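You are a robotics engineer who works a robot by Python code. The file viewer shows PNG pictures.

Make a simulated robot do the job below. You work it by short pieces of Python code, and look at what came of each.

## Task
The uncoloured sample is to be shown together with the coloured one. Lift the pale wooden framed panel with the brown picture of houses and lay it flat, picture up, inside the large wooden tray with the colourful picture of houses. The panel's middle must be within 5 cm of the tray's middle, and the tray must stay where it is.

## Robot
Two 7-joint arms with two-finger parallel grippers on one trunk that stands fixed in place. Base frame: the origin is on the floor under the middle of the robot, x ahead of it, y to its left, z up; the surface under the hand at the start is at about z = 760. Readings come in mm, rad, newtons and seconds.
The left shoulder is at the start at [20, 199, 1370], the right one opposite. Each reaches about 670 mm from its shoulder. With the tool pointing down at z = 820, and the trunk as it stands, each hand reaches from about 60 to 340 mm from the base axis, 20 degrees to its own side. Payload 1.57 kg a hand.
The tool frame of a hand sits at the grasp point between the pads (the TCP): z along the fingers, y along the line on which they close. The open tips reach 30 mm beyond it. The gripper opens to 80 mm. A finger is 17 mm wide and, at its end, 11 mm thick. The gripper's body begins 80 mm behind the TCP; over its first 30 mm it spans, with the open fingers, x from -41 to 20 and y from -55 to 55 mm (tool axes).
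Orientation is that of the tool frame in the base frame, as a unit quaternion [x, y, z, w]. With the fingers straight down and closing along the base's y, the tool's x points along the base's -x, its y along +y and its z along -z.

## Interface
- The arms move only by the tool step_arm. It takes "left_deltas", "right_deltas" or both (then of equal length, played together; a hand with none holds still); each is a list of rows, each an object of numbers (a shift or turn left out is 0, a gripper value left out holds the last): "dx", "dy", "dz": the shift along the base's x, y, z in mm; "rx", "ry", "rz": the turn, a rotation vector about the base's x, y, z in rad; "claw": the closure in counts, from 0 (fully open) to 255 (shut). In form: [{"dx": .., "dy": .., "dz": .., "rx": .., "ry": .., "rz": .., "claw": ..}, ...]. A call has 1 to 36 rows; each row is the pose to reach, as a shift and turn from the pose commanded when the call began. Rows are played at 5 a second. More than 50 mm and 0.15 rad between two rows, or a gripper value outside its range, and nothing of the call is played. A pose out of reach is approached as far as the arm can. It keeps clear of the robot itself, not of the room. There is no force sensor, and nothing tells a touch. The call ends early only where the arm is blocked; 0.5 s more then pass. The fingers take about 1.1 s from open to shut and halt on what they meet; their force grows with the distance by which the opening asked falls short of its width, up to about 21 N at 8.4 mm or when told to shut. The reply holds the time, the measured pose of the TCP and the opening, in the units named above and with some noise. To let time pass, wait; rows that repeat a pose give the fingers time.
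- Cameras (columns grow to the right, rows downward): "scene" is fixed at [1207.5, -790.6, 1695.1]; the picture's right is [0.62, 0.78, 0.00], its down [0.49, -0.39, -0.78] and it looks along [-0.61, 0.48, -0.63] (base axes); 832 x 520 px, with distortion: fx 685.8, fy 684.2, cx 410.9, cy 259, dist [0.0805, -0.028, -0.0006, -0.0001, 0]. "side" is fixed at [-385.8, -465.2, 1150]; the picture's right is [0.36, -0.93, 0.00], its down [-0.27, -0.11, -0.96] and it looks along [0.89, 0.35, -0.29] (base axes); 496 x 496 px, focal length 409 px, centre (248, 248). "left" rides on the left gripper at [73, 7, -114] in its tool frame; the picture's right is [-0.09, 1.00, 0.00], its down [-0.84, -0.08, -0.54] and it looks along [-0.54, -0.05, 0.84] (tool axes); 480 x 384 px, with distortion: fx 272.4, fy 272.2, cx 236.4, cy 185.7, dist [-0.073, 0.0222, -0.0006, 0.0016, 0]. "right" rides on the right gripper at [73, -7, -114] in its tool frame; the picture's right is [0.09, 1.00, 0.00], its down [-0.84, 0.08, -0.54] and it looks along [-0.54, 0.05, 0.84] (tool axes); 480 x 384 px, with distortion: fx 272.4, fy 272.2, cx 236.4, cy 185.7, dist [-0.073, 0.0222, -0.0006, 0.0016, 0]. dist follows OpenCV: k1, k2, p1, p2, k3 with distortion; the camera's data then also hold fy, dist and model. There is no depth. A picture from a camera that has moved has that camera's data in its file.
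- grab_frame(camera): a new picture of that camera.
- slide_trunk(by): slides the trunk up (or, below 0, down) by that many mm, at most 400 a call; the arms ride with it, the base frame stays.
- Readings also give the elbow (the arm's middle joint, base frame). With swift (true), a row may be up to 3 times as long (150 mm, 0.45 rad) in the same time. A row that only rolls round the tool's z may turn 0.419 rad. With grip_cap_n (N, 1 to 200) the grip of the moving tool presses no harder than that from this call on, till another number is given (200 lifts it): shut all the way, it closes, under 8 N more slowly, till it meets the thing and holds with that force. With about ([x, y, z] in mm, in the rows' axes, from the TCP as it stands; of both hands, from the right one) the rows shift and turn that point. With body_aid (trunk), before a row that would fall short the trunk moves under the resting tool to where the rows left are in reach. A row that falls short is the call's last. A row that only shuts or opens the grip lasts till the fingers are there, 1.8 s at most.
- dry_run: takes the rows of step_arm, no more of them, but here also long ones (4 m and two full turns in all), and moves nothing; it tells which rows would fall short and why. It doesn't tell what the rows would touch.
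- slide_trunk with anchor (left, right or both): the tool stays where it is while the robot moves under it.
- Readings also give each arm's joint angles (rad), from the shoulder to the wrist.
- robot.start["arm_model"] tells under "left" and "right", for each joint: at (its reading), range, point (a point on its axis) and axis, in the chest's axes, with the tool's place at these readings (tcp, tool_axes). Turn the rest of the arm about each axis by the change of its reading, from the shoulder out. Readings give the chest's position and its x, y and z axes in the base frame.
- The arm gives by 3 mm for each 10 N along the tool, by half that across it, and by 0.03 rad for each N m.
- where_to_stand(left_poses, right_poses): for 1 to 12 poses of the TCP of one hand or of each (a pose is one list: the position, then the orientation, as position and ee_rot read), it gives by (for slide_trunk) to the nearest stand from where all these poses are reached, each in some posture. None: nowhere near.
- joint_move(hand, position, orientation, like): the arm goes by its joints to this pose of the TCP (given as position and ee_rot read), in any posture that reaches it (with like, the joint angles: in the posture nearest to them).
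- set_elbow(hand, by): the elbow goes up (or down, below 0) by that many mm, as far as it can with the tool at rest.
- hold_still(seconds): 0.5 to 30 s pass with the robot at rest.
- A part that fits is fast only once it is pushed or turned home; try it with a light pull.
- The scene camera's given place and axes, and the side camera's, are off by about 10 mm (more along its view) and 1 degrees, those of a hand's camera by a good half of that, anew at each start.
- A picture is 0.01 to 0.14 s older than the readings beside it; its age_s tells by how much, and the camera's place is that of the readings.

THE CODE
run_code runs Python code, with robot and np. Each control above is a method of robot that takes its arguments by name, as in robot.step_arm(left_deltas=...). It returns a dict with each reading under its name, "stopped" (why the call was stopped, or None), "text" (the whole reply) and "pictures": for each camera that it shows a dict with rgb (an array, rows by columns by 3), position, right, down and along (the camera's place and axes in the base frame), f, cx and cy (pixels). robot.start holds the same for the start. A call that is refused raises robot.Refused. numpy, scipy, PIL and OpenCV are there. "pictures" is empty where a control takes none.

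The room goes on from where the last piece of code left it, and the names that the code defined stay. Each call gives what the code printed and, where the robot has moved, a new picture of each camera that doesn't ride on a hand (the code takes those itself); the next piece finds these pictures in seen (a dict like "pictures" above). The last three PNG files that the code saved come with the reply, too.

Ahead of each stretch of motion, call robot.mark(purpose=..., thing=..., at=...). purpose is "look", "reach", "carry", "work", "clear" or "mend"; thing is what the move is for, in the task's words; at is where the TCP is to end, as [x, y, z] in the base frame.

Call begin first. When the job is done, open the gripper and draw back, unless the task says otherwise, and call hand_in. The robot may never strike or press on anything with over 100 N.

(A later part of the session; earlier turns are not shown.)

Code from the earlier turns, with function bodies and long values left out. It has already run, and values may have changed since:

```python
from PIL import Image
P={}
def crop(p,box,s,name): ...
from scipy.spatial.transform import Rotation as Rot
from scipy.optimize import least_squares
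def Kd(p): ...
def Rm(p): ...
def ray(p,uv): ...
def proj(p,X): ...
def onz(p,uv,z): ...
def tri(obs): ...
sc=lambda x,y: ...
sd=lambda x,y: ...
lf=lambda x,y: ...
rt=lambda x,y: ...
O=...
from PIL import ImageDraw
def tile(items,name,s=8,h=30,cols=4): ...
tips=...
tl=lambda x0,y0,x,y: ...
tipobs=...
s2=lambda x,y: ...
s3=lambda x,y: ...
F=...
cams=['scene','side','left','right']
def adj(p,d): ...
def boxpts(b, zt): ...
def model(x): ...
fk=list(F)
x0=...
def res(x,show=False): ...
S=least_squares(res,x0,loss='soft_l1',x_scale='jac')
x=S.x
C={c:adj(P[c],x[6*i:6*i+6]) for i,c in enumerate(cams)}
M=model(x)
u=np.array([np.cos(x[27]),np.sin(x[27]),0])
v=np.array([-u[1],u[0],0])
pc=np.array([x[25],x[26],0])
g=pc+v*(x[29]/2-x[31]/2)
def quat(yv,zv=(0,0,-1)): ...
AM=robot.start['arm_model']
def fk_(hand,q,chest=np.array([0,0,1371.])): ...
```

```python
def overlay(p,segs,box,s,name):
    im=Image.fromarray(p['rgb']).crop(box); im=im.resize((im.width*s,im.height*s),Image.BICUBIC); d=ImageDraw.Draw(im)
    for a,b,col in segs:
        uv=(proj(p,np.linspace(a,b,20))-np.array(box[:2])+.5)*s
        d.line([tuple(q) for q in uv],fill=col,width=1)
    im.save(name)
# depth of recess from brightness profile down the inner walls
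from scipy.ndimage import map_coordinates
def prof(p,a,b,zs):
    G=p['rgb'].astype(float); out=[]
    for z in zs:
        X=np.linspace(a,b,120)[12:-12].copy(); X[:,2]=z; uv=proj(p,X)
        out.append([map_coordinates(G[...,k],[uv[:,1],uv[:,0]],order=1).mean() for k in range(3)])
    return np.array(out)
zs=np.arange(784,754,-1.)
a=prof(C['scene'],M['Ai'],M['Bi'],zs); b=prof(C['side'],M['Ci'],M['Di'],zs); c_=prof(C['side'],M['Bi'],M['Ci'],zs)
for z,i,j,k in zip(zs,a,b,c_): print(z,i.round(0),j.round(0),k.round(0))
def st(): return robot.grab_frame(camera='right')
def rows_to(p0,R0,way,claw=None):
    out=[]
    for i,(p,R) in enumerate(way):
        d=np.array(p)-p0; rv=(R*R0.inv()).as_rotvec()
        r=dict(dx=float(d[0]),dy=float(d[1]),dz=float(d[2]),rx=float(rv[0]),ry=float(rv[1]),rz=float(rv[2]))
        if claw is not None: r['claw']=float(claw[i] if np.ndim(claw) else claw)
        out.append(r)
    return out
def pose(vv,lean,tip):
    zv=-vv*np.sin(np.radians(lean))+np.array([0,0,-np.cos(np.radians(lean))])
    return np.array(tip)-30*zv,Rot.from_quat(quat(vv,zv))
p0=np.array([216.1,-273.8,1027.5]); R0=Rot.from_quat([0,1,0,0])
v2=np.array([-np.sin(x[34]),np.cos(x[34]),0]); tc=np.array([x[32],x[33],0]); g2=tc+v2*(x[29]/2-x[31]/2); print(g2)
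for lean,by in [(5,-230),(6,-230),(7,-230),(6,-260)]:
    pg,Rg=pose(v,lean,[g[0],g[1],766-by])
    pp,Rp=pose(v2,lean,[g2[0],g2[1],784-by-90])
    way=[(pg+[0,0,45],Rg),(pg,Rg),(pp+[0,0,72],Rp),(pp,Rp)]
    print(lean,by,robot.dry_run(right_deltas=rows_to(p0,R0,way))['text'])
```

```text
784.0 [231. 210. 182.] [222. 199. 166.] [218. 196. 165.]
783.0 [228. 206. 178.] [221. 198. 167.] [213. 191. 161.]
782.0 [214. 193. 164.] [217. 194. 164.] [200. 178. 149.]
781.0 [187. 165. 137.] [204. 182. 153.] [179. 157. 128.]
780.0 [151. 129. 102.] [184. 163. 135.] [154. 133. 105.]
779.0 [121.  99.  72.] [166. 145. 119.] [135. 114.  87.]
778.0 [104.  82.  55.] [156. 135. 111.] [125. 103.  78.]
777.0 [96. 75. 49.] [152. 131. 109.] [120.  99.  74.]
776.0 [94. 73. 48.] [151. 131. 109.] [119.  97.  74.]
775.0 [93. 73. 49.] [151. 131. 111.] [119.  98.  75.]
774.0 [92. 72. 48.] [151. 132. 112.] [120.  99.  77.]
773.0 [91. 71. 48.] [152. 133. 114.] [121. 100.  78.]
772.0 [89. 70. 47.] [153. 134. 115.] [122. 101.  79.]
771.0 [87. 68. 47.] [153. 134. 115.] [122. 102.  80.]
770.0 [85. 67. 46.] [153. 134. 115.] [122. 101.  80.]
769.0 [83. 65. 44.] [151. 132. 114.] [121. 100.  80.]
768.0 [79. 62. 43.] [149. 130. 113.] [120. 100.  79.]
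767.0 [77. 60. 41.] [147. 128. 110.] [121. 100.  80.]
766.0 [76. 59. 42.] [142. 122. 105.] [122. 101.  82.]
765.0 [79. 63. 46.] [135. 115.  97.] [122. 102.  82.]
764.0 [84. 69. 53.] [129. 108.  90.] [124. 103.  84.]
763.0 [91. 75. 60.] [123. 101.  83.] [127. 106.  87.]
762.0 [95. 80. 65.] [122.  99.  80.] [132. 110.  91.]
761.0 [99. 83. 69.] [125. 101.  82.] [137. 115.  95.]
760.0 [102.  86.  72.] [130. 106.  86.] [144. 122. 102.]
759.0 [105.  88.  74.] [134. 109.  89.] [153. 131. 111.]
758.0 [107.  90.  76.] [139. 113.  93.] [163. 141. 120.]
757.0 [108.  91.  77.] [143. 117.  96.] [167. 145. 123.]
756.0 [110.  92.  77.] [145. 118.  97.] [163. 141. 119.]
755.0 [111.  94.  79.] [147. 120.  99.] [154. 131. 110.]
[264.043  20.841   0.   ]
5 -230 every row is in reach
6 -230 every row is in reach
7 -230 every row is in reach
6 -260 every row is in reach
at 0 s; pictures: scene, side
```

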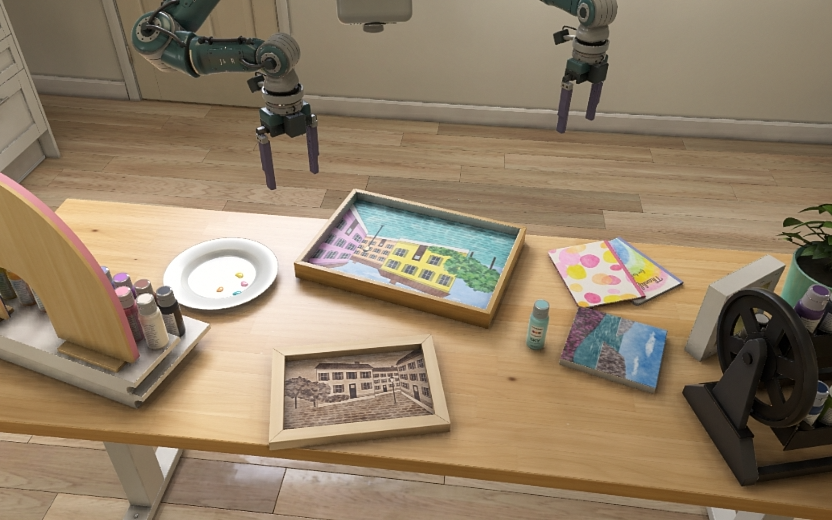

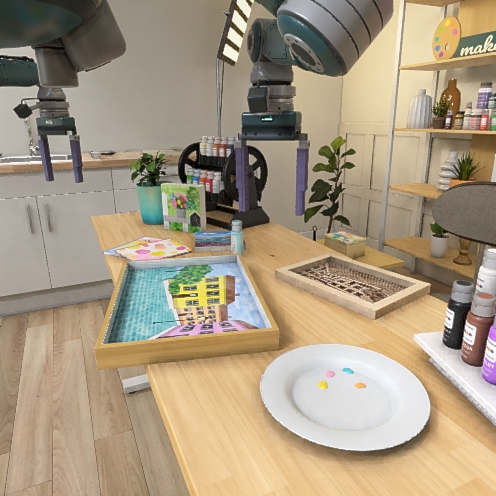

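```python
LEAN=5.5; BY=-230
def smooth(n): 
    t=np.arange(1,n+1)/n; return t*t*(3-2*t)
def line(p0,R0,p1,R1,n):
    rv=(R1*R0.inv()).as_rotvec()
    return [(p0+(p1-p0)*s,Rot.from_rotvec(rv*s)*R0) for s in smooth(n)]
pg,Rg=pose(v,LEAN,[g[0],g[1],765.5])
pre=pg+[0,0,42-BY]
way=line(p0,R0,pre,Rg,13)
rows=rows_to(p0,R0,way,claw=96*smooth(13))
d=robot.dry_run(right_deltas=rows); print(d['text'])
robot.mark(purpose='reach',thing='pale wooden framed panel',at=[float(a) for a in pg])
r=robot.step_arm(right_deltas=rows); print(r['text']); print(pre,Rg.as_quat())
P1={c:robot.grab_frame(camera=c)['pictures'][c] for c in ['right','scene','side']}
def adjhand(p,ref=P['right'],d=x[18:24]):
    # carry the fitted mount error along with the camera
    Rr=Rm(ref); Rn=Rm(p); T=Rn@Rr.T
    return adj(p,np.r_[T@d[:3],T@d[3:]])
def panelsegs(M):
    S_=[]
    for a,b in ['AB','BC','CD','DA']:
        S_+=[(M[a],M[b],'red'),(M[a+'i'],M[b+'i'],'blue')]
    return S_
overlay(adjhand(P1['right']),panelsegs(M),(0,0,480,384),3,'a.png')
```

```text
every row is in reach
time_s: 3.1
left_position: [393.2, 309.1, 1026.6]
left_ee_rot: [0.0, 1.0, 0.0, 0.0]
left_finger_gap: 80.1
left_joint angles: [0.791, 0.691, -0.71, 1.178, 0.934, -1.592, 0.223]
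left_elbow: [173.3, 337.3, 1249.7]
right_position: [456.0, -316.3, 1065.7]
right_ee_rot: [-0.494, 0.868, -0.041, 0.023]
right_finger_gap: 50.1
right_joint angles: [1.045, 0.525, -0.717, 0.826, 0.81, -1.557, -0.956]
right_elbow: [217.6, -302.9, 1279.0]
right joints allow a turn about the tool's z of: [4.363, -2.094]
trunk travel left (down, up): [-745.0, 495.0]
chest position: [0.1, 0.0, 1371.2]
chest axes: [[1.0, 0.0, 0.0], [0.0, 1.0, 0.0], [0.0, 0.0, 1.0]]
[ 456.407 -316.124 1067.362] [-0.492  0.869 -0.042  0.024]
at 3 s; pictures: scene, side, a.png
```

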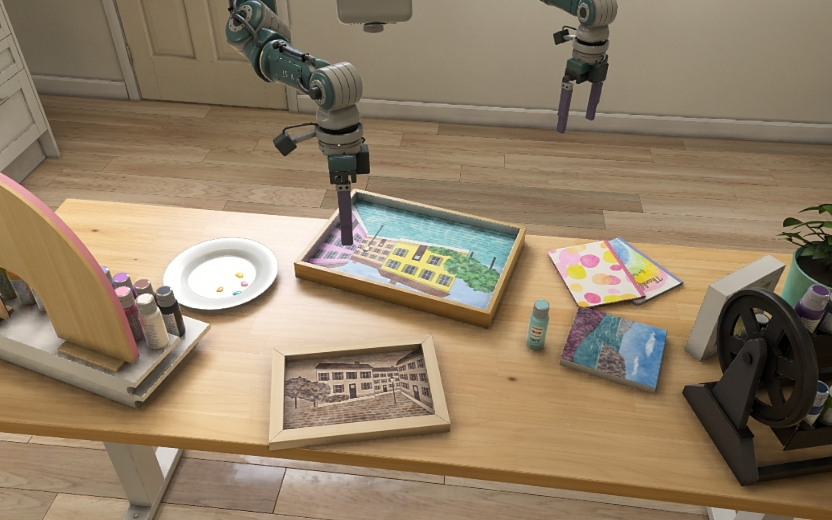

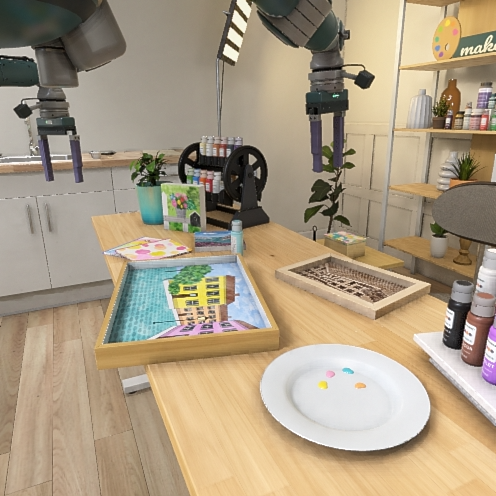

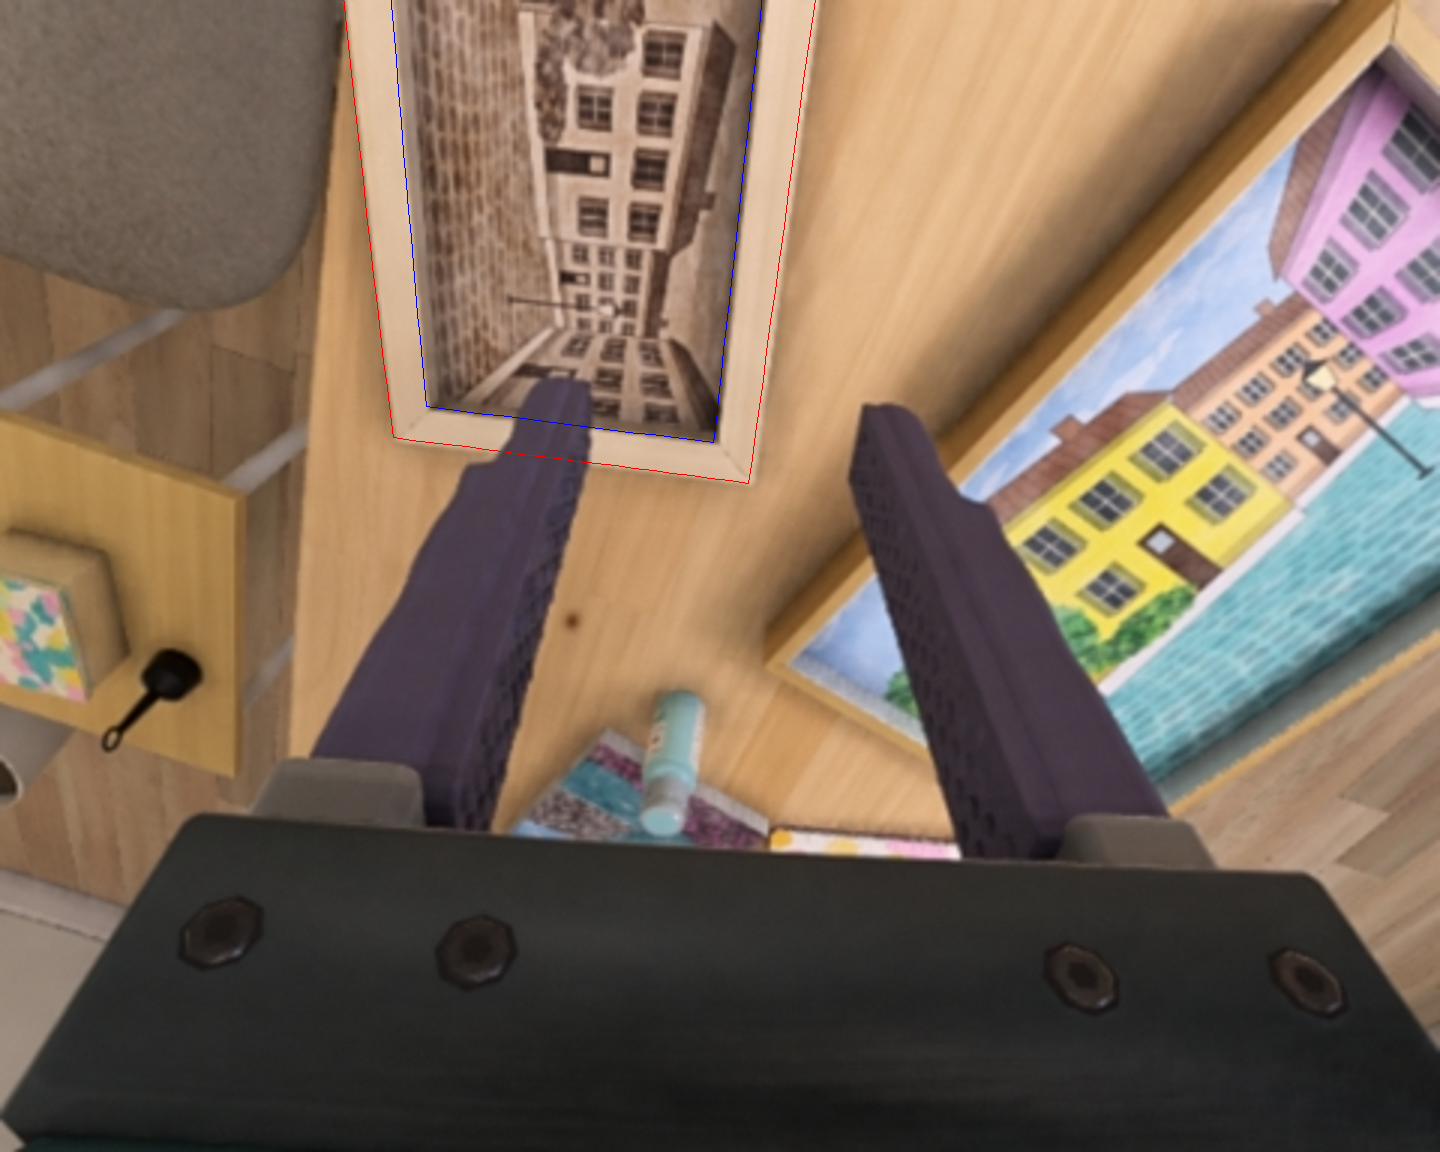

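```python
r=robot.slide_trunk(by=BY); print(r['text'])
P2={c:robot.grab_frame(camera=c)['pictures'][c] for c in ['right','scene','side']}
overlay(adjhand(P2['right']),panelsegs(M),(0,0,480,384),3,'a.png')
crop(P2['side'],(260,200,450,330),6,'b.png')
```

```text
time_s: 6.5
left_position: [393.3, 309.4, 797.4]
left_ee_rot: [0.0, 1.0, 0.0, 0.0]
left_finger_gap: 80.1
left_joint angles: [0.794, 0.695, -0.716, 1.185, 0.937, -1.593, 0.229]
left_elbow: [172.5, 339.3, 1015.8]
right_position: [455.8, -315.8, 837.6]
right_ee_rot: [-0.493, 0.869, -0.04, 0.024]
right_finger_gap: 50.1
right_joint angles: [1.047, 0.529, -0.724, 0.834, 0.817, -1.559, -0.948]
right_elbow: [215.8, -305.9, 1049.6]
trunk travel left (down, up): [-515.0, 725.0]
chest position: [0.5, 0.1, 1139.6]
chest axes: [[1.0, 0.0, 0.0], [0.0, 1.0, 0.0], [0.0, 0.0, 1.0]]
at 7 s; pictures: scene, side, a.png, b.png
```

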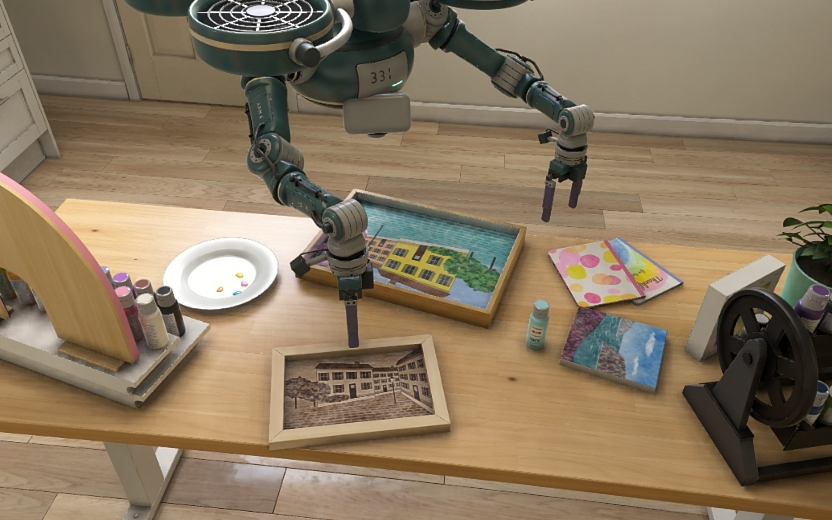

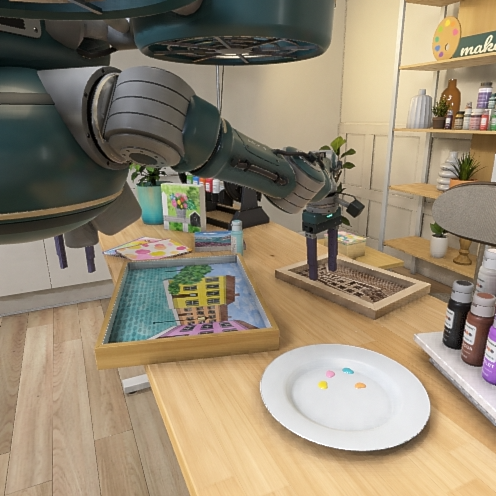

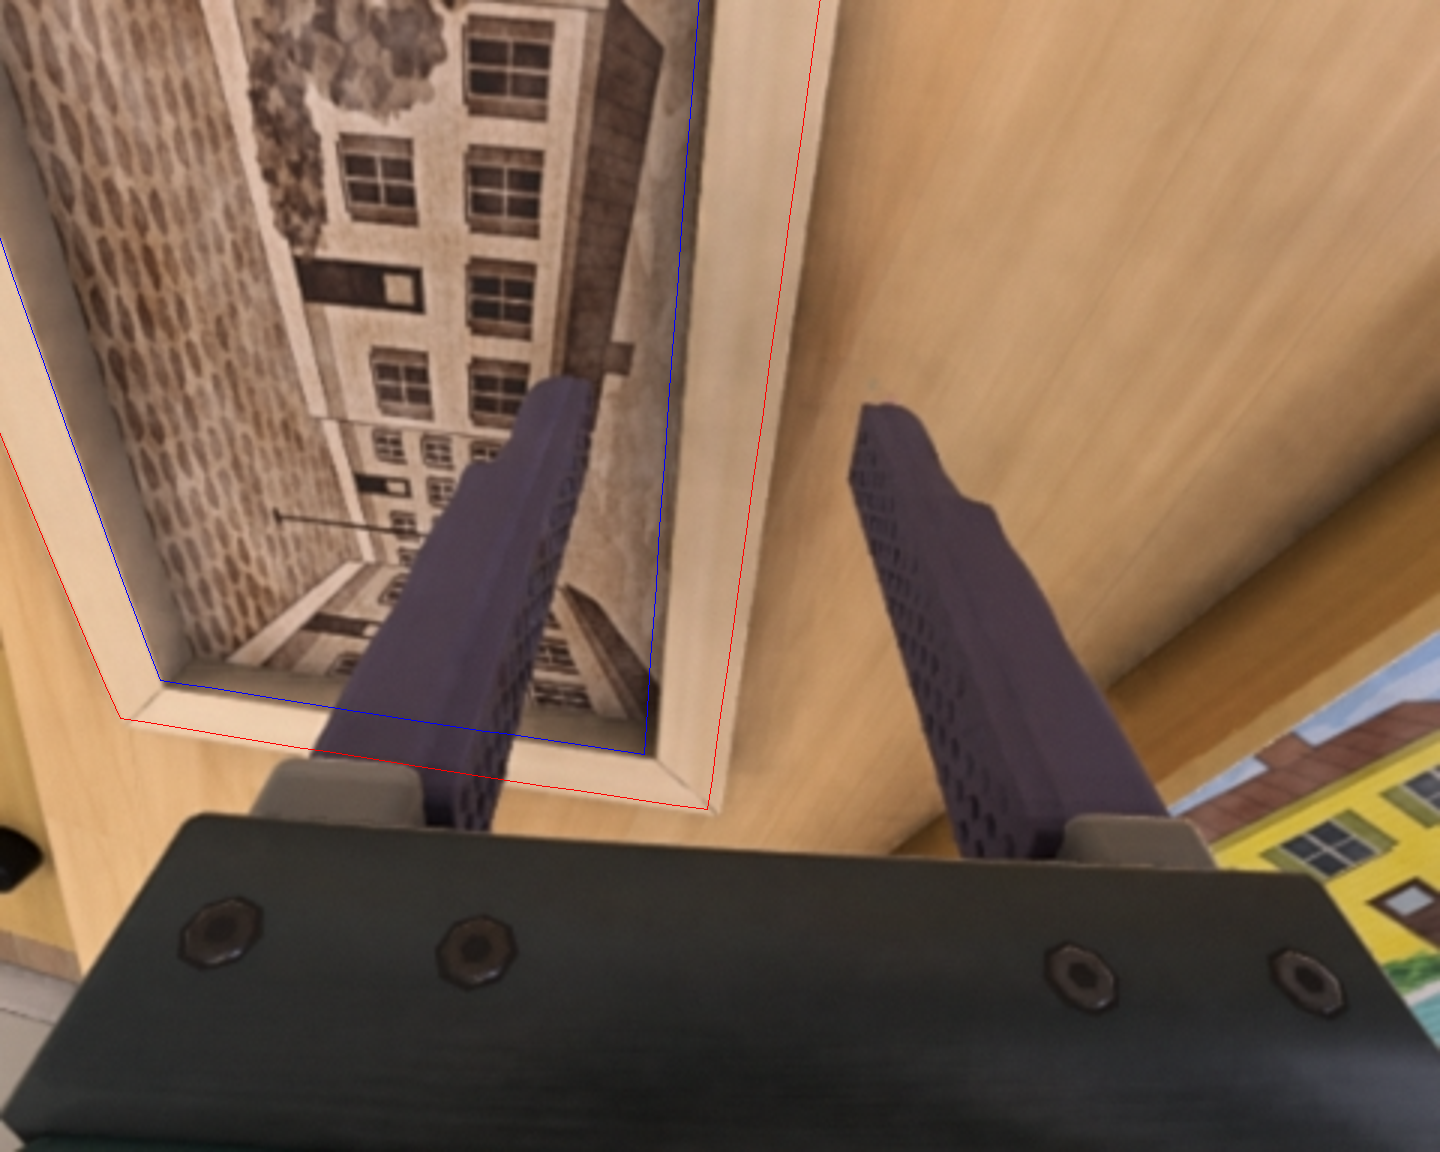

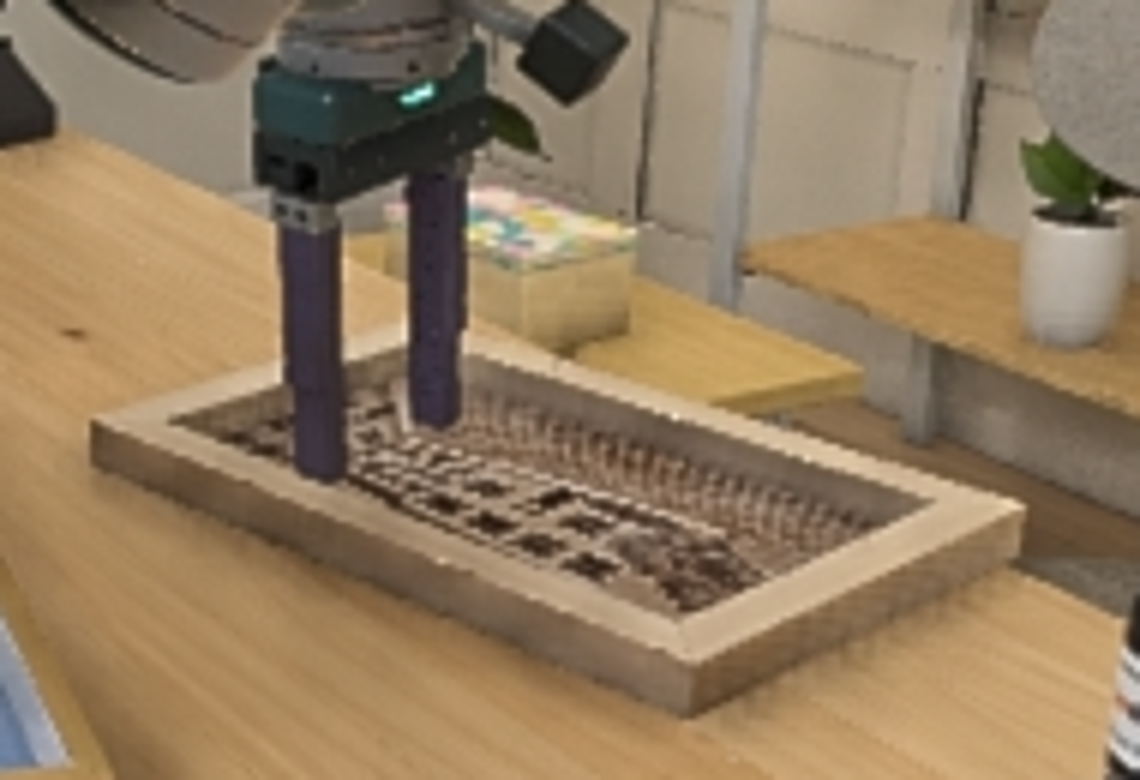

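```python
h3=lambda x,y:(x/3-.5,y/3-.5)
s6=lambda x,y:(260+x/6-.5,200+y/6-.5)
O2={k:dict(o) for k,o in {**O,**F}.items()}; del O2['T2']['left']
O2['plf']={'scene':sc(582,932)}; O2['pdw']={'scene':sc(409,864)}; O2['pch']={}
for k,uv in dict(B=(752,485),Bi=(717,444),C=(395,439),Ci=(428,408),knot=(572,621),plf=(510,299),pdw=(597,162),T3=(768,665),T3i=(789,662),T4=(1396,5),T4i=(1392,43),lamp=(1320,377),lampfoot=(1425,472),door=(1161,541),pch=(708,201)).items(): O2[k]['r1']=h3(*uv)
for k,uv in dict(Bi=(657,759),B=(716,813),Ci=(165,686),C=(128,724),plf=(277,516),pdw=(398,289),pch=(621,358)).items(): O2[k]['r2']=h3(*uv)
O2['Cif']={'r2':h3(192,657)}
fk2=fk+['plf','pdw','pch']
tool2=(np.array(r['right_position']),Rot.from_quat(r['right_ee_rot']))
def tp(t,a): return t[0]+t[1].apply(a)
tipobs2=[(c,np.array(tips[k]),uv) for c,k,uv in tipobs]+[('side2',tp(tool2,[0,30.5,30]),s6(321,477)),('side2',tp(tool2,[0,-30.5,30]),s6(437,423))]
def cams2(x):
    C={c:adj(P[c],x[6*i:6*i+6]) for i,c in enumerate(cams)}
    C['side2']=C['side']
    C['r1']=adj(adjhand(P1['right'],d=x[18:24]),x[-12:-6]); C['r2']=adj(adjhand(P2['right'],d=x[18:24]),x[-6:]); return C
def res2(x,show=False):
    C=cams2(x); r=[]
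    for i,c in enumerate(cams):
        s=1 if i<2 else .55
        r+=list(x[6*i:6*i+3]/(8*s))+list(x[6*i+3:6*i+6]/(0.014*s))
    r+=list(x[-12:]/np.array([.4,.4,.4,.002,.002,.002]*2))
    M=model(x)
    for j,k in enumerate(fk2): M[k]=x[39+3*j:42+3*j]
    zf=x[-13]; M['Cif']=np.r_[M['Ci'][:2],zf]
    for k in ['plf','pdw','pch']: r.append((M[k][2]-zf)/.2)
    for k,o in O2.items():
        for c,uv in o.items():
            e=proj(C[c],M[k])[0]-uv; r+=list(e/.6)
            if show and np.abs(e).max()>1: print(k,c,e.round(1))
    r.append((M['knot'][2]-x[24])/.5)
    for c,X,uv in tipobs2:
        e=proj(C[c],X)[0]-uv; r+=list(e/.8)
        if show: print(c,e.round(1))
    for a,uv in [([7,-25,30],h3(588,380)),([7,25,30],h3(863,405))]:
        e=proj(adjhand(P2['right'],d=x[18:24]),tp(tool2,a))[0]-uv; r+=[e[0]/.8,e[1]/3]
        if show: print('tip',e.round(1))
    return np.array(r)
x1=np.r_[x,onz(C['scene'],O2['plf']['scene'],765),onz(C['scene'],O2['pdw']['scene'],765),onz(adjhand(P2['right']),O2['pch']['r2'],765),765,np.zeros(12)]
S2=least_squares(res2,x1,loss='soft_l1',x_scale='jac'); y=S2.x; res2(y,True)
print(y[:24].reshape(4,6)); print('table',y[24],'floor',y[-13]); print('panel',y[25:32]); print('tray',y[32:39])
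for j,k in enumerate(fk2): print(k,y[39+3*j:42+3*j])
sg=np.sqrt(np.diag(np.linalg.inv(S2.jac.T@S2.jac))); print(sg[24:39],sg[-13])
C=cams2(y); M=model(y)
u=np.array([np.cos(y[27]),np.sin(y[27]),0]); v=np.array([-u[1],u[0],0]); pc=np.array([y[25],y[26],0])
g=pc+v*(y[29]/2-y[31]/2); print(g)
overlay(C['r2'],panelsegs(M),(0,0,480,384),3,'a.png')
```

```text
B right [0.3 1. ]
T2 side [-1.4  0.7]
T3 r1 [-1.2  0.1]
T4 r1 [ 0.5 -1.2]
T4b side [-0.6  1. ]
T4i r1 [-1.1  0.6]
white right [-1.8  0.3]
scene [0.6 0. ]
scene [0.3 0.1]
scene [0.5 0.1]
scene [0.4 0. ]
side [ 0.  -0.2]
side [-0.  -0.3]
side [-0.1  0.2]
side [-0.1 -0.1]
side2 [0.1 0.1]
side2 [-0.4  0.1]
tip [1.5 3.4]
tip [-3.6  2.3]
[[ -8.624   5.782  -1.505   0.009  -0.008   0.004]
 [  6.15    1.879 -11.126   0.008   0.015  -0.008]
 [  1.601   1.708  -7.336   0.004  -0.002   0.005]
 [  6.837  -2.576   1.518   0.005  -0.01   -0.   ]]
table 760.7645791970538 floor 765.4147125733972
panel [ 536.124 -364.258    1.03   289.559  203.43    19.44    21.409]
tray [310.101 -58.264   0.537 412.579 294.685  38.265  10.166]
pink [ 165.144 -386.09   763.285]
teal [ 182.628 -410.627  763.619]
orange [ 152.314 -432.374  763.369]
yellow [ 134.76  -380.437  763.021]
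knot [ 680.433 -131.549  760.69 ]
spot [555.694 221.311 773.774]
spot2 [633.054 139.591 769.272]
card [711.896 329.64  763.507]
card2 [532.802 348.019 764.708]
canv [780.484 173.233 773.397]
lamp [ 238.385 -132.415  778.221]
lampfoot [192.675 -55.525 778.671]
door [327.253 -65.306 779.126]
white [ 265.994 -501.193  797.183]
plf [ 599.626 -330.089  765.391]
pdw [ 524.832 -367.213  765.429]
pch [ 483.676 -329.396  765.408]
[0.923 1.103 0.881 0.003 0.896 0.817 0.668 0.344 0.752 0.688 0.003 1.204 1.036 0.674 0.444] 1.0914746275577862
[ 458.123 -317.368    0.   ]
at 7 s; pictures: a.png
```

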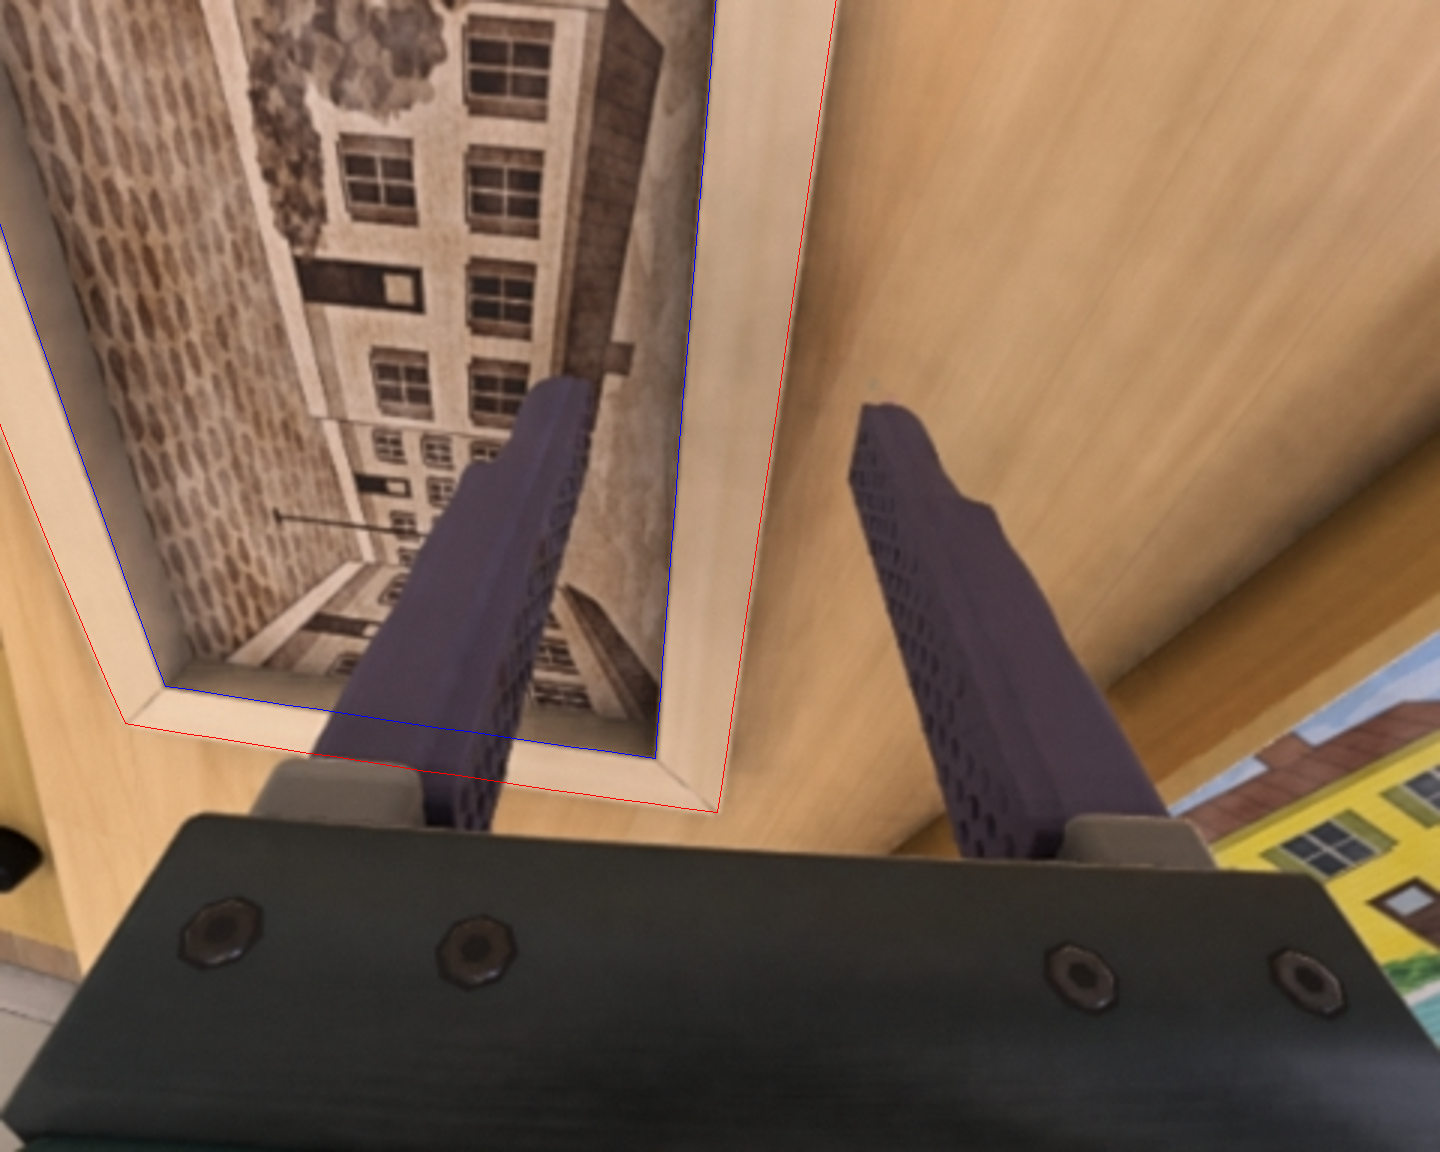

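```python
pg,Rg=pose(v,LEAN,[g[0],g[1],765.7])
pcur=np.array(r['right_position'])
way=line(pcur,Rg,pg,Rg,5)
rows=rows_to(pcur,Rg,way,claw=[96,100,108,118,128])
rows.append(dict(rows[-1],claw=255))
robot.mark(purpose='reach',thing='pale wooden framed panel',at=[float(a) for a in pg])
r=robot.step_arm(right_deltas=rows); print(r['text'],pg)
P3={c:robot.grab_frame(camera=c)['pictures'][c] for c in ['right','scene','side']}
overlay(adjhand(P3['right'],d=y[18:24]),panelsegs(M),(0,0,480,384),3,'a.png')
overlay(adj(P3['side'],y[6:12]),panelsegs(M),(260,200,450,330),6,'b.png')
```

```text
time_s: 8.6
left_position: [394.0, 308.7, 796.1]
left_ee_rot: [0.0, 1.0, 0.0, 0.0]
left_finger_gap: 80.1
left_joint angles: [0.792, 0.693, -0.716, 1.18, 0.937, -1.59, 0.225]
left_elbow: [173.4, 338.7, 1020.1]
right_position: [455.9, -316.1, 795.2]
right_ee_rot: [-0.492, 0.869, -0.039, 0.023]
right_finger_gap: 22.9
right_joint angles: [1.031, 0.449, -0.737, 0.621, 0.794, -1.4, -1.025]
right_elbow: [221.7, -287.8, 1040.5]
right joints allow a turn about the tool's z of: [4.189, -1.92]
trunk travel left (down, up): [-515.0, 725.0]
chest position: [0.6, 0.1, 1139.8]
chest axes: [[1.0, 0.0, 0.0001], [0.0, 1.0, 0.0], [-0.0001, 0.0, 1.0]] [ 455.658 -315.887  795.562]
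at 9 s; pictures: scene, side, a.png, b.png
```

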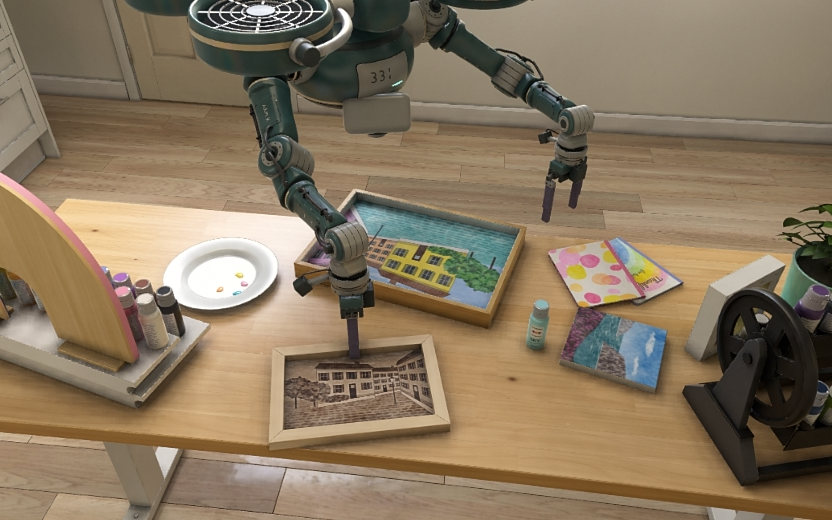

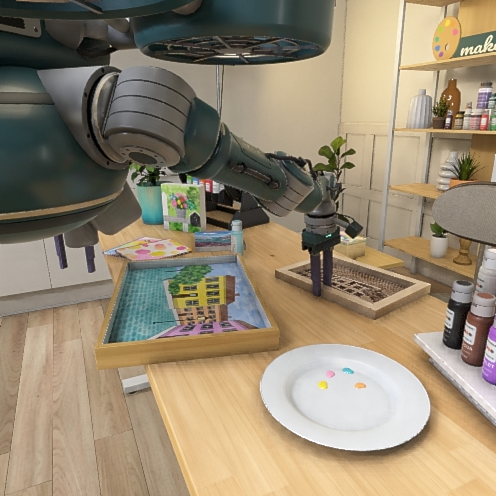

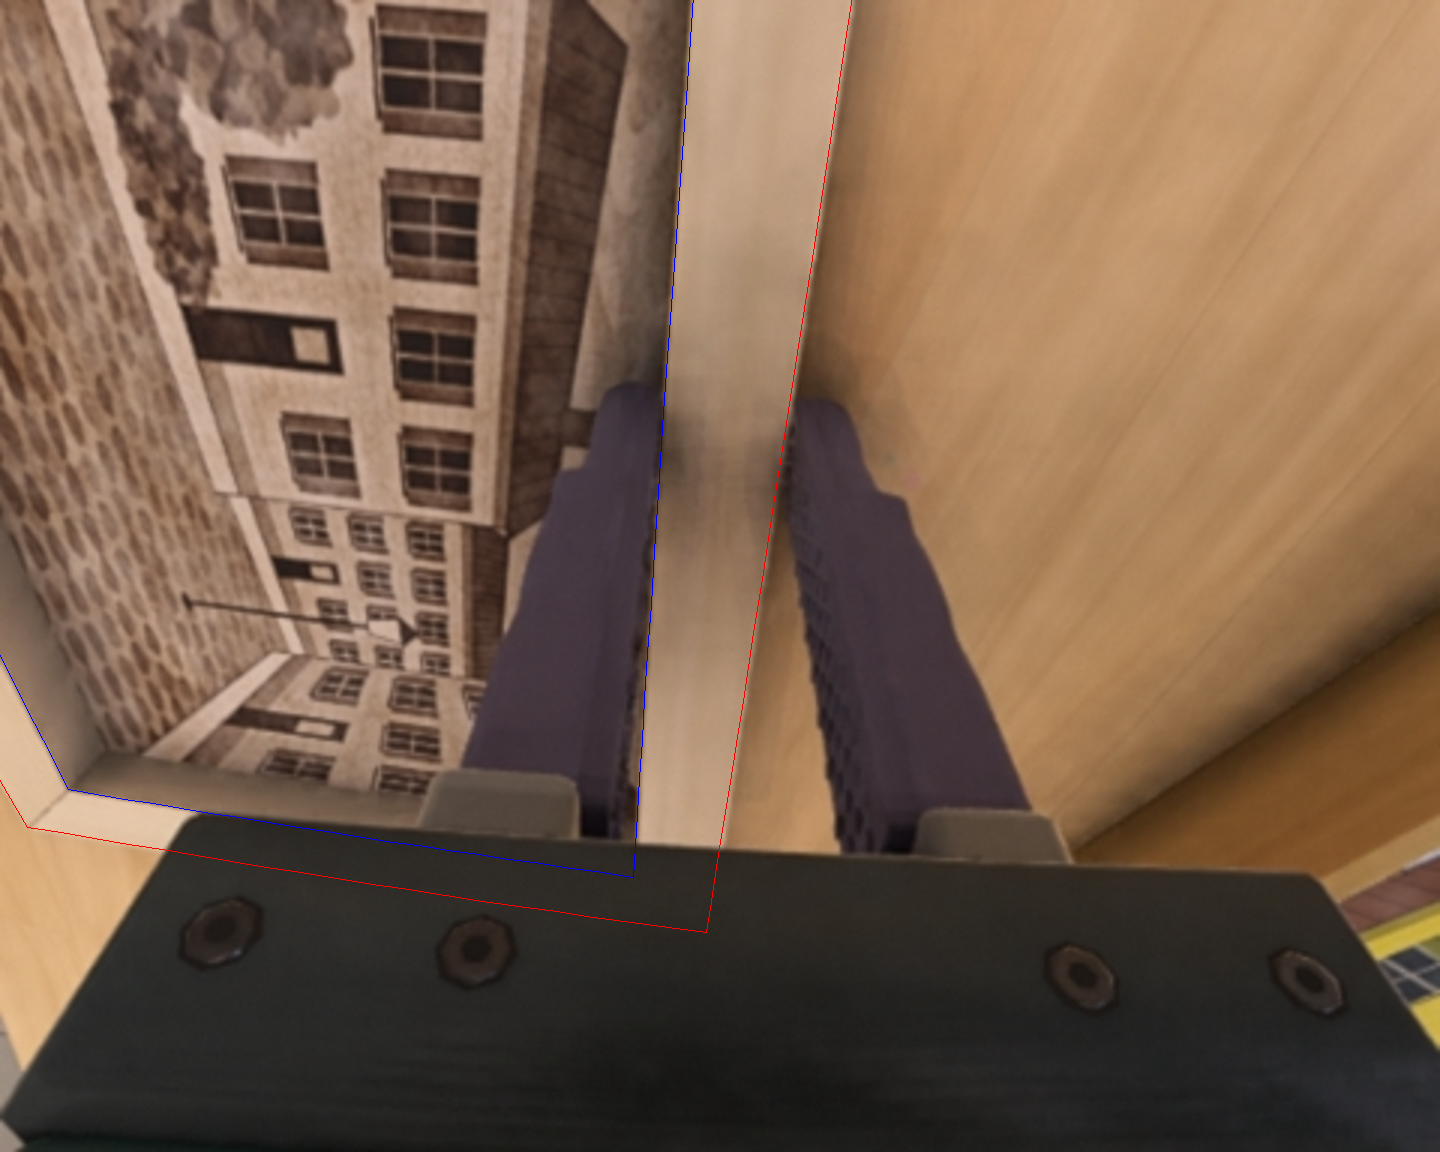

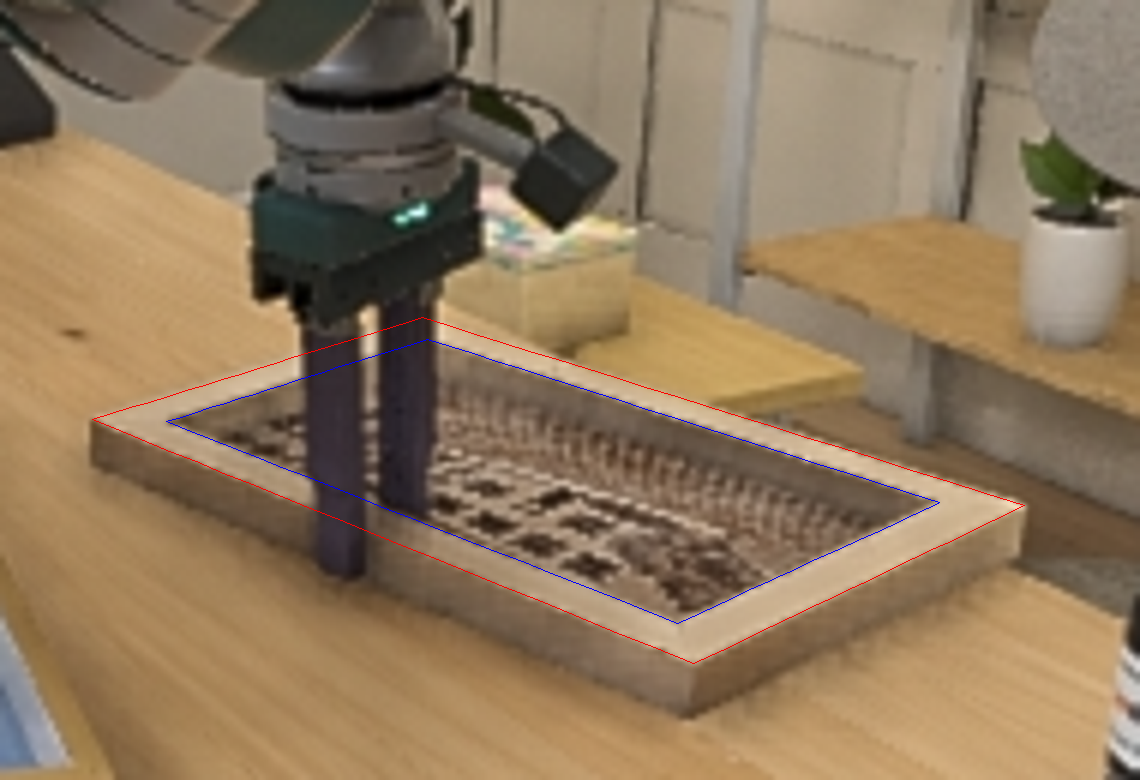

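```python
tool3=(np.array(r['right_position']),Rot.from_quat(r['right_ee_rot']))
v2=np.array([-np.sin(y[34]),np.cos(y[34]),0]); tc=np.array([y[32],y[33],0]); g2=tc+v2*(y[29]/2-y[31]/2)
pp,Rp=pose(v2,LEAN,[g2[0],g2[1],765.7+18])
robot.mark(purpose='carry',thing='pale wooden framed panel',at=[float(a) for a in pp])
rows=rows_to(pg,Rg,line(pg,Rg,pg+[0,0,22],Rg,6))
r=robot.step_arm(right_deltas=rows); print(r['text'])
def held(r,T=None):
    t=(np.array(r['right_position']),Rot.from_quat(r['right_ee_rot']))
    return {k:t[0]+(t[1]*tool3[1].inv()).apply(X-tool3[0]) for k,X in M.items() if k[0] in 'ABCD'}
def show(r,boxs=(260,200,450,330),s=6):
    Q={c:robot.grab_frame(camera=c)['pictures'][c] for c in ['right','scene','side']}
    H=held(r)
    overlay(adjhand(Q['right'],d=y[18:24]),panelsegs(H),(0,0,480,384),2,'a.png')
    overlay(adj(Q['side'],y[6:12]),panelsegs(H),boxs,s,'b.png')
    overlay(adj(Q['scene'],y[0:6]),panelsegs(H),(250,170,550,470),4,'c.png')
    return Q
P4=show(r)
```

```text
time_s: 11.0
left_position: [393.7, 308.9, 796.0]
left_ee_rot: [0.0, 1.0, 0.0, 0.0]
left_finger_gap: 80.1
left_joint angles: [0.792, 0.693, -0.716, 1.18, 0.937, -1.59, 0.225]
left_elbow: [173.4, 338.7, 1020.1]
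right_position: [456.4, -315.6, 817.9]
right_ee_rot: [-0.492, 0.869, -0.041, 0.024]
right_finger_gap: 22.8
right_joint angles: [1.031, 0.496, -0.726, 0.752, 0.799, -1.491, -0.979]
right_elbow: [217.9, -295.7, 1044.7]
right joints allow a turn about the tool's z of: [4.189, -2.094]
trunk travel left (down, up): [-515.0, 725.0]
chest position: [0.4, 0.2, 1139.8]
chest axes: [[1.0, 0.0, -0.0002], [0.0, 1.0, 0.0002], [0.0002, -0.0002, 1.0]]
at 11 s; pictures: scene, side, a.png, b.png, c.png
```

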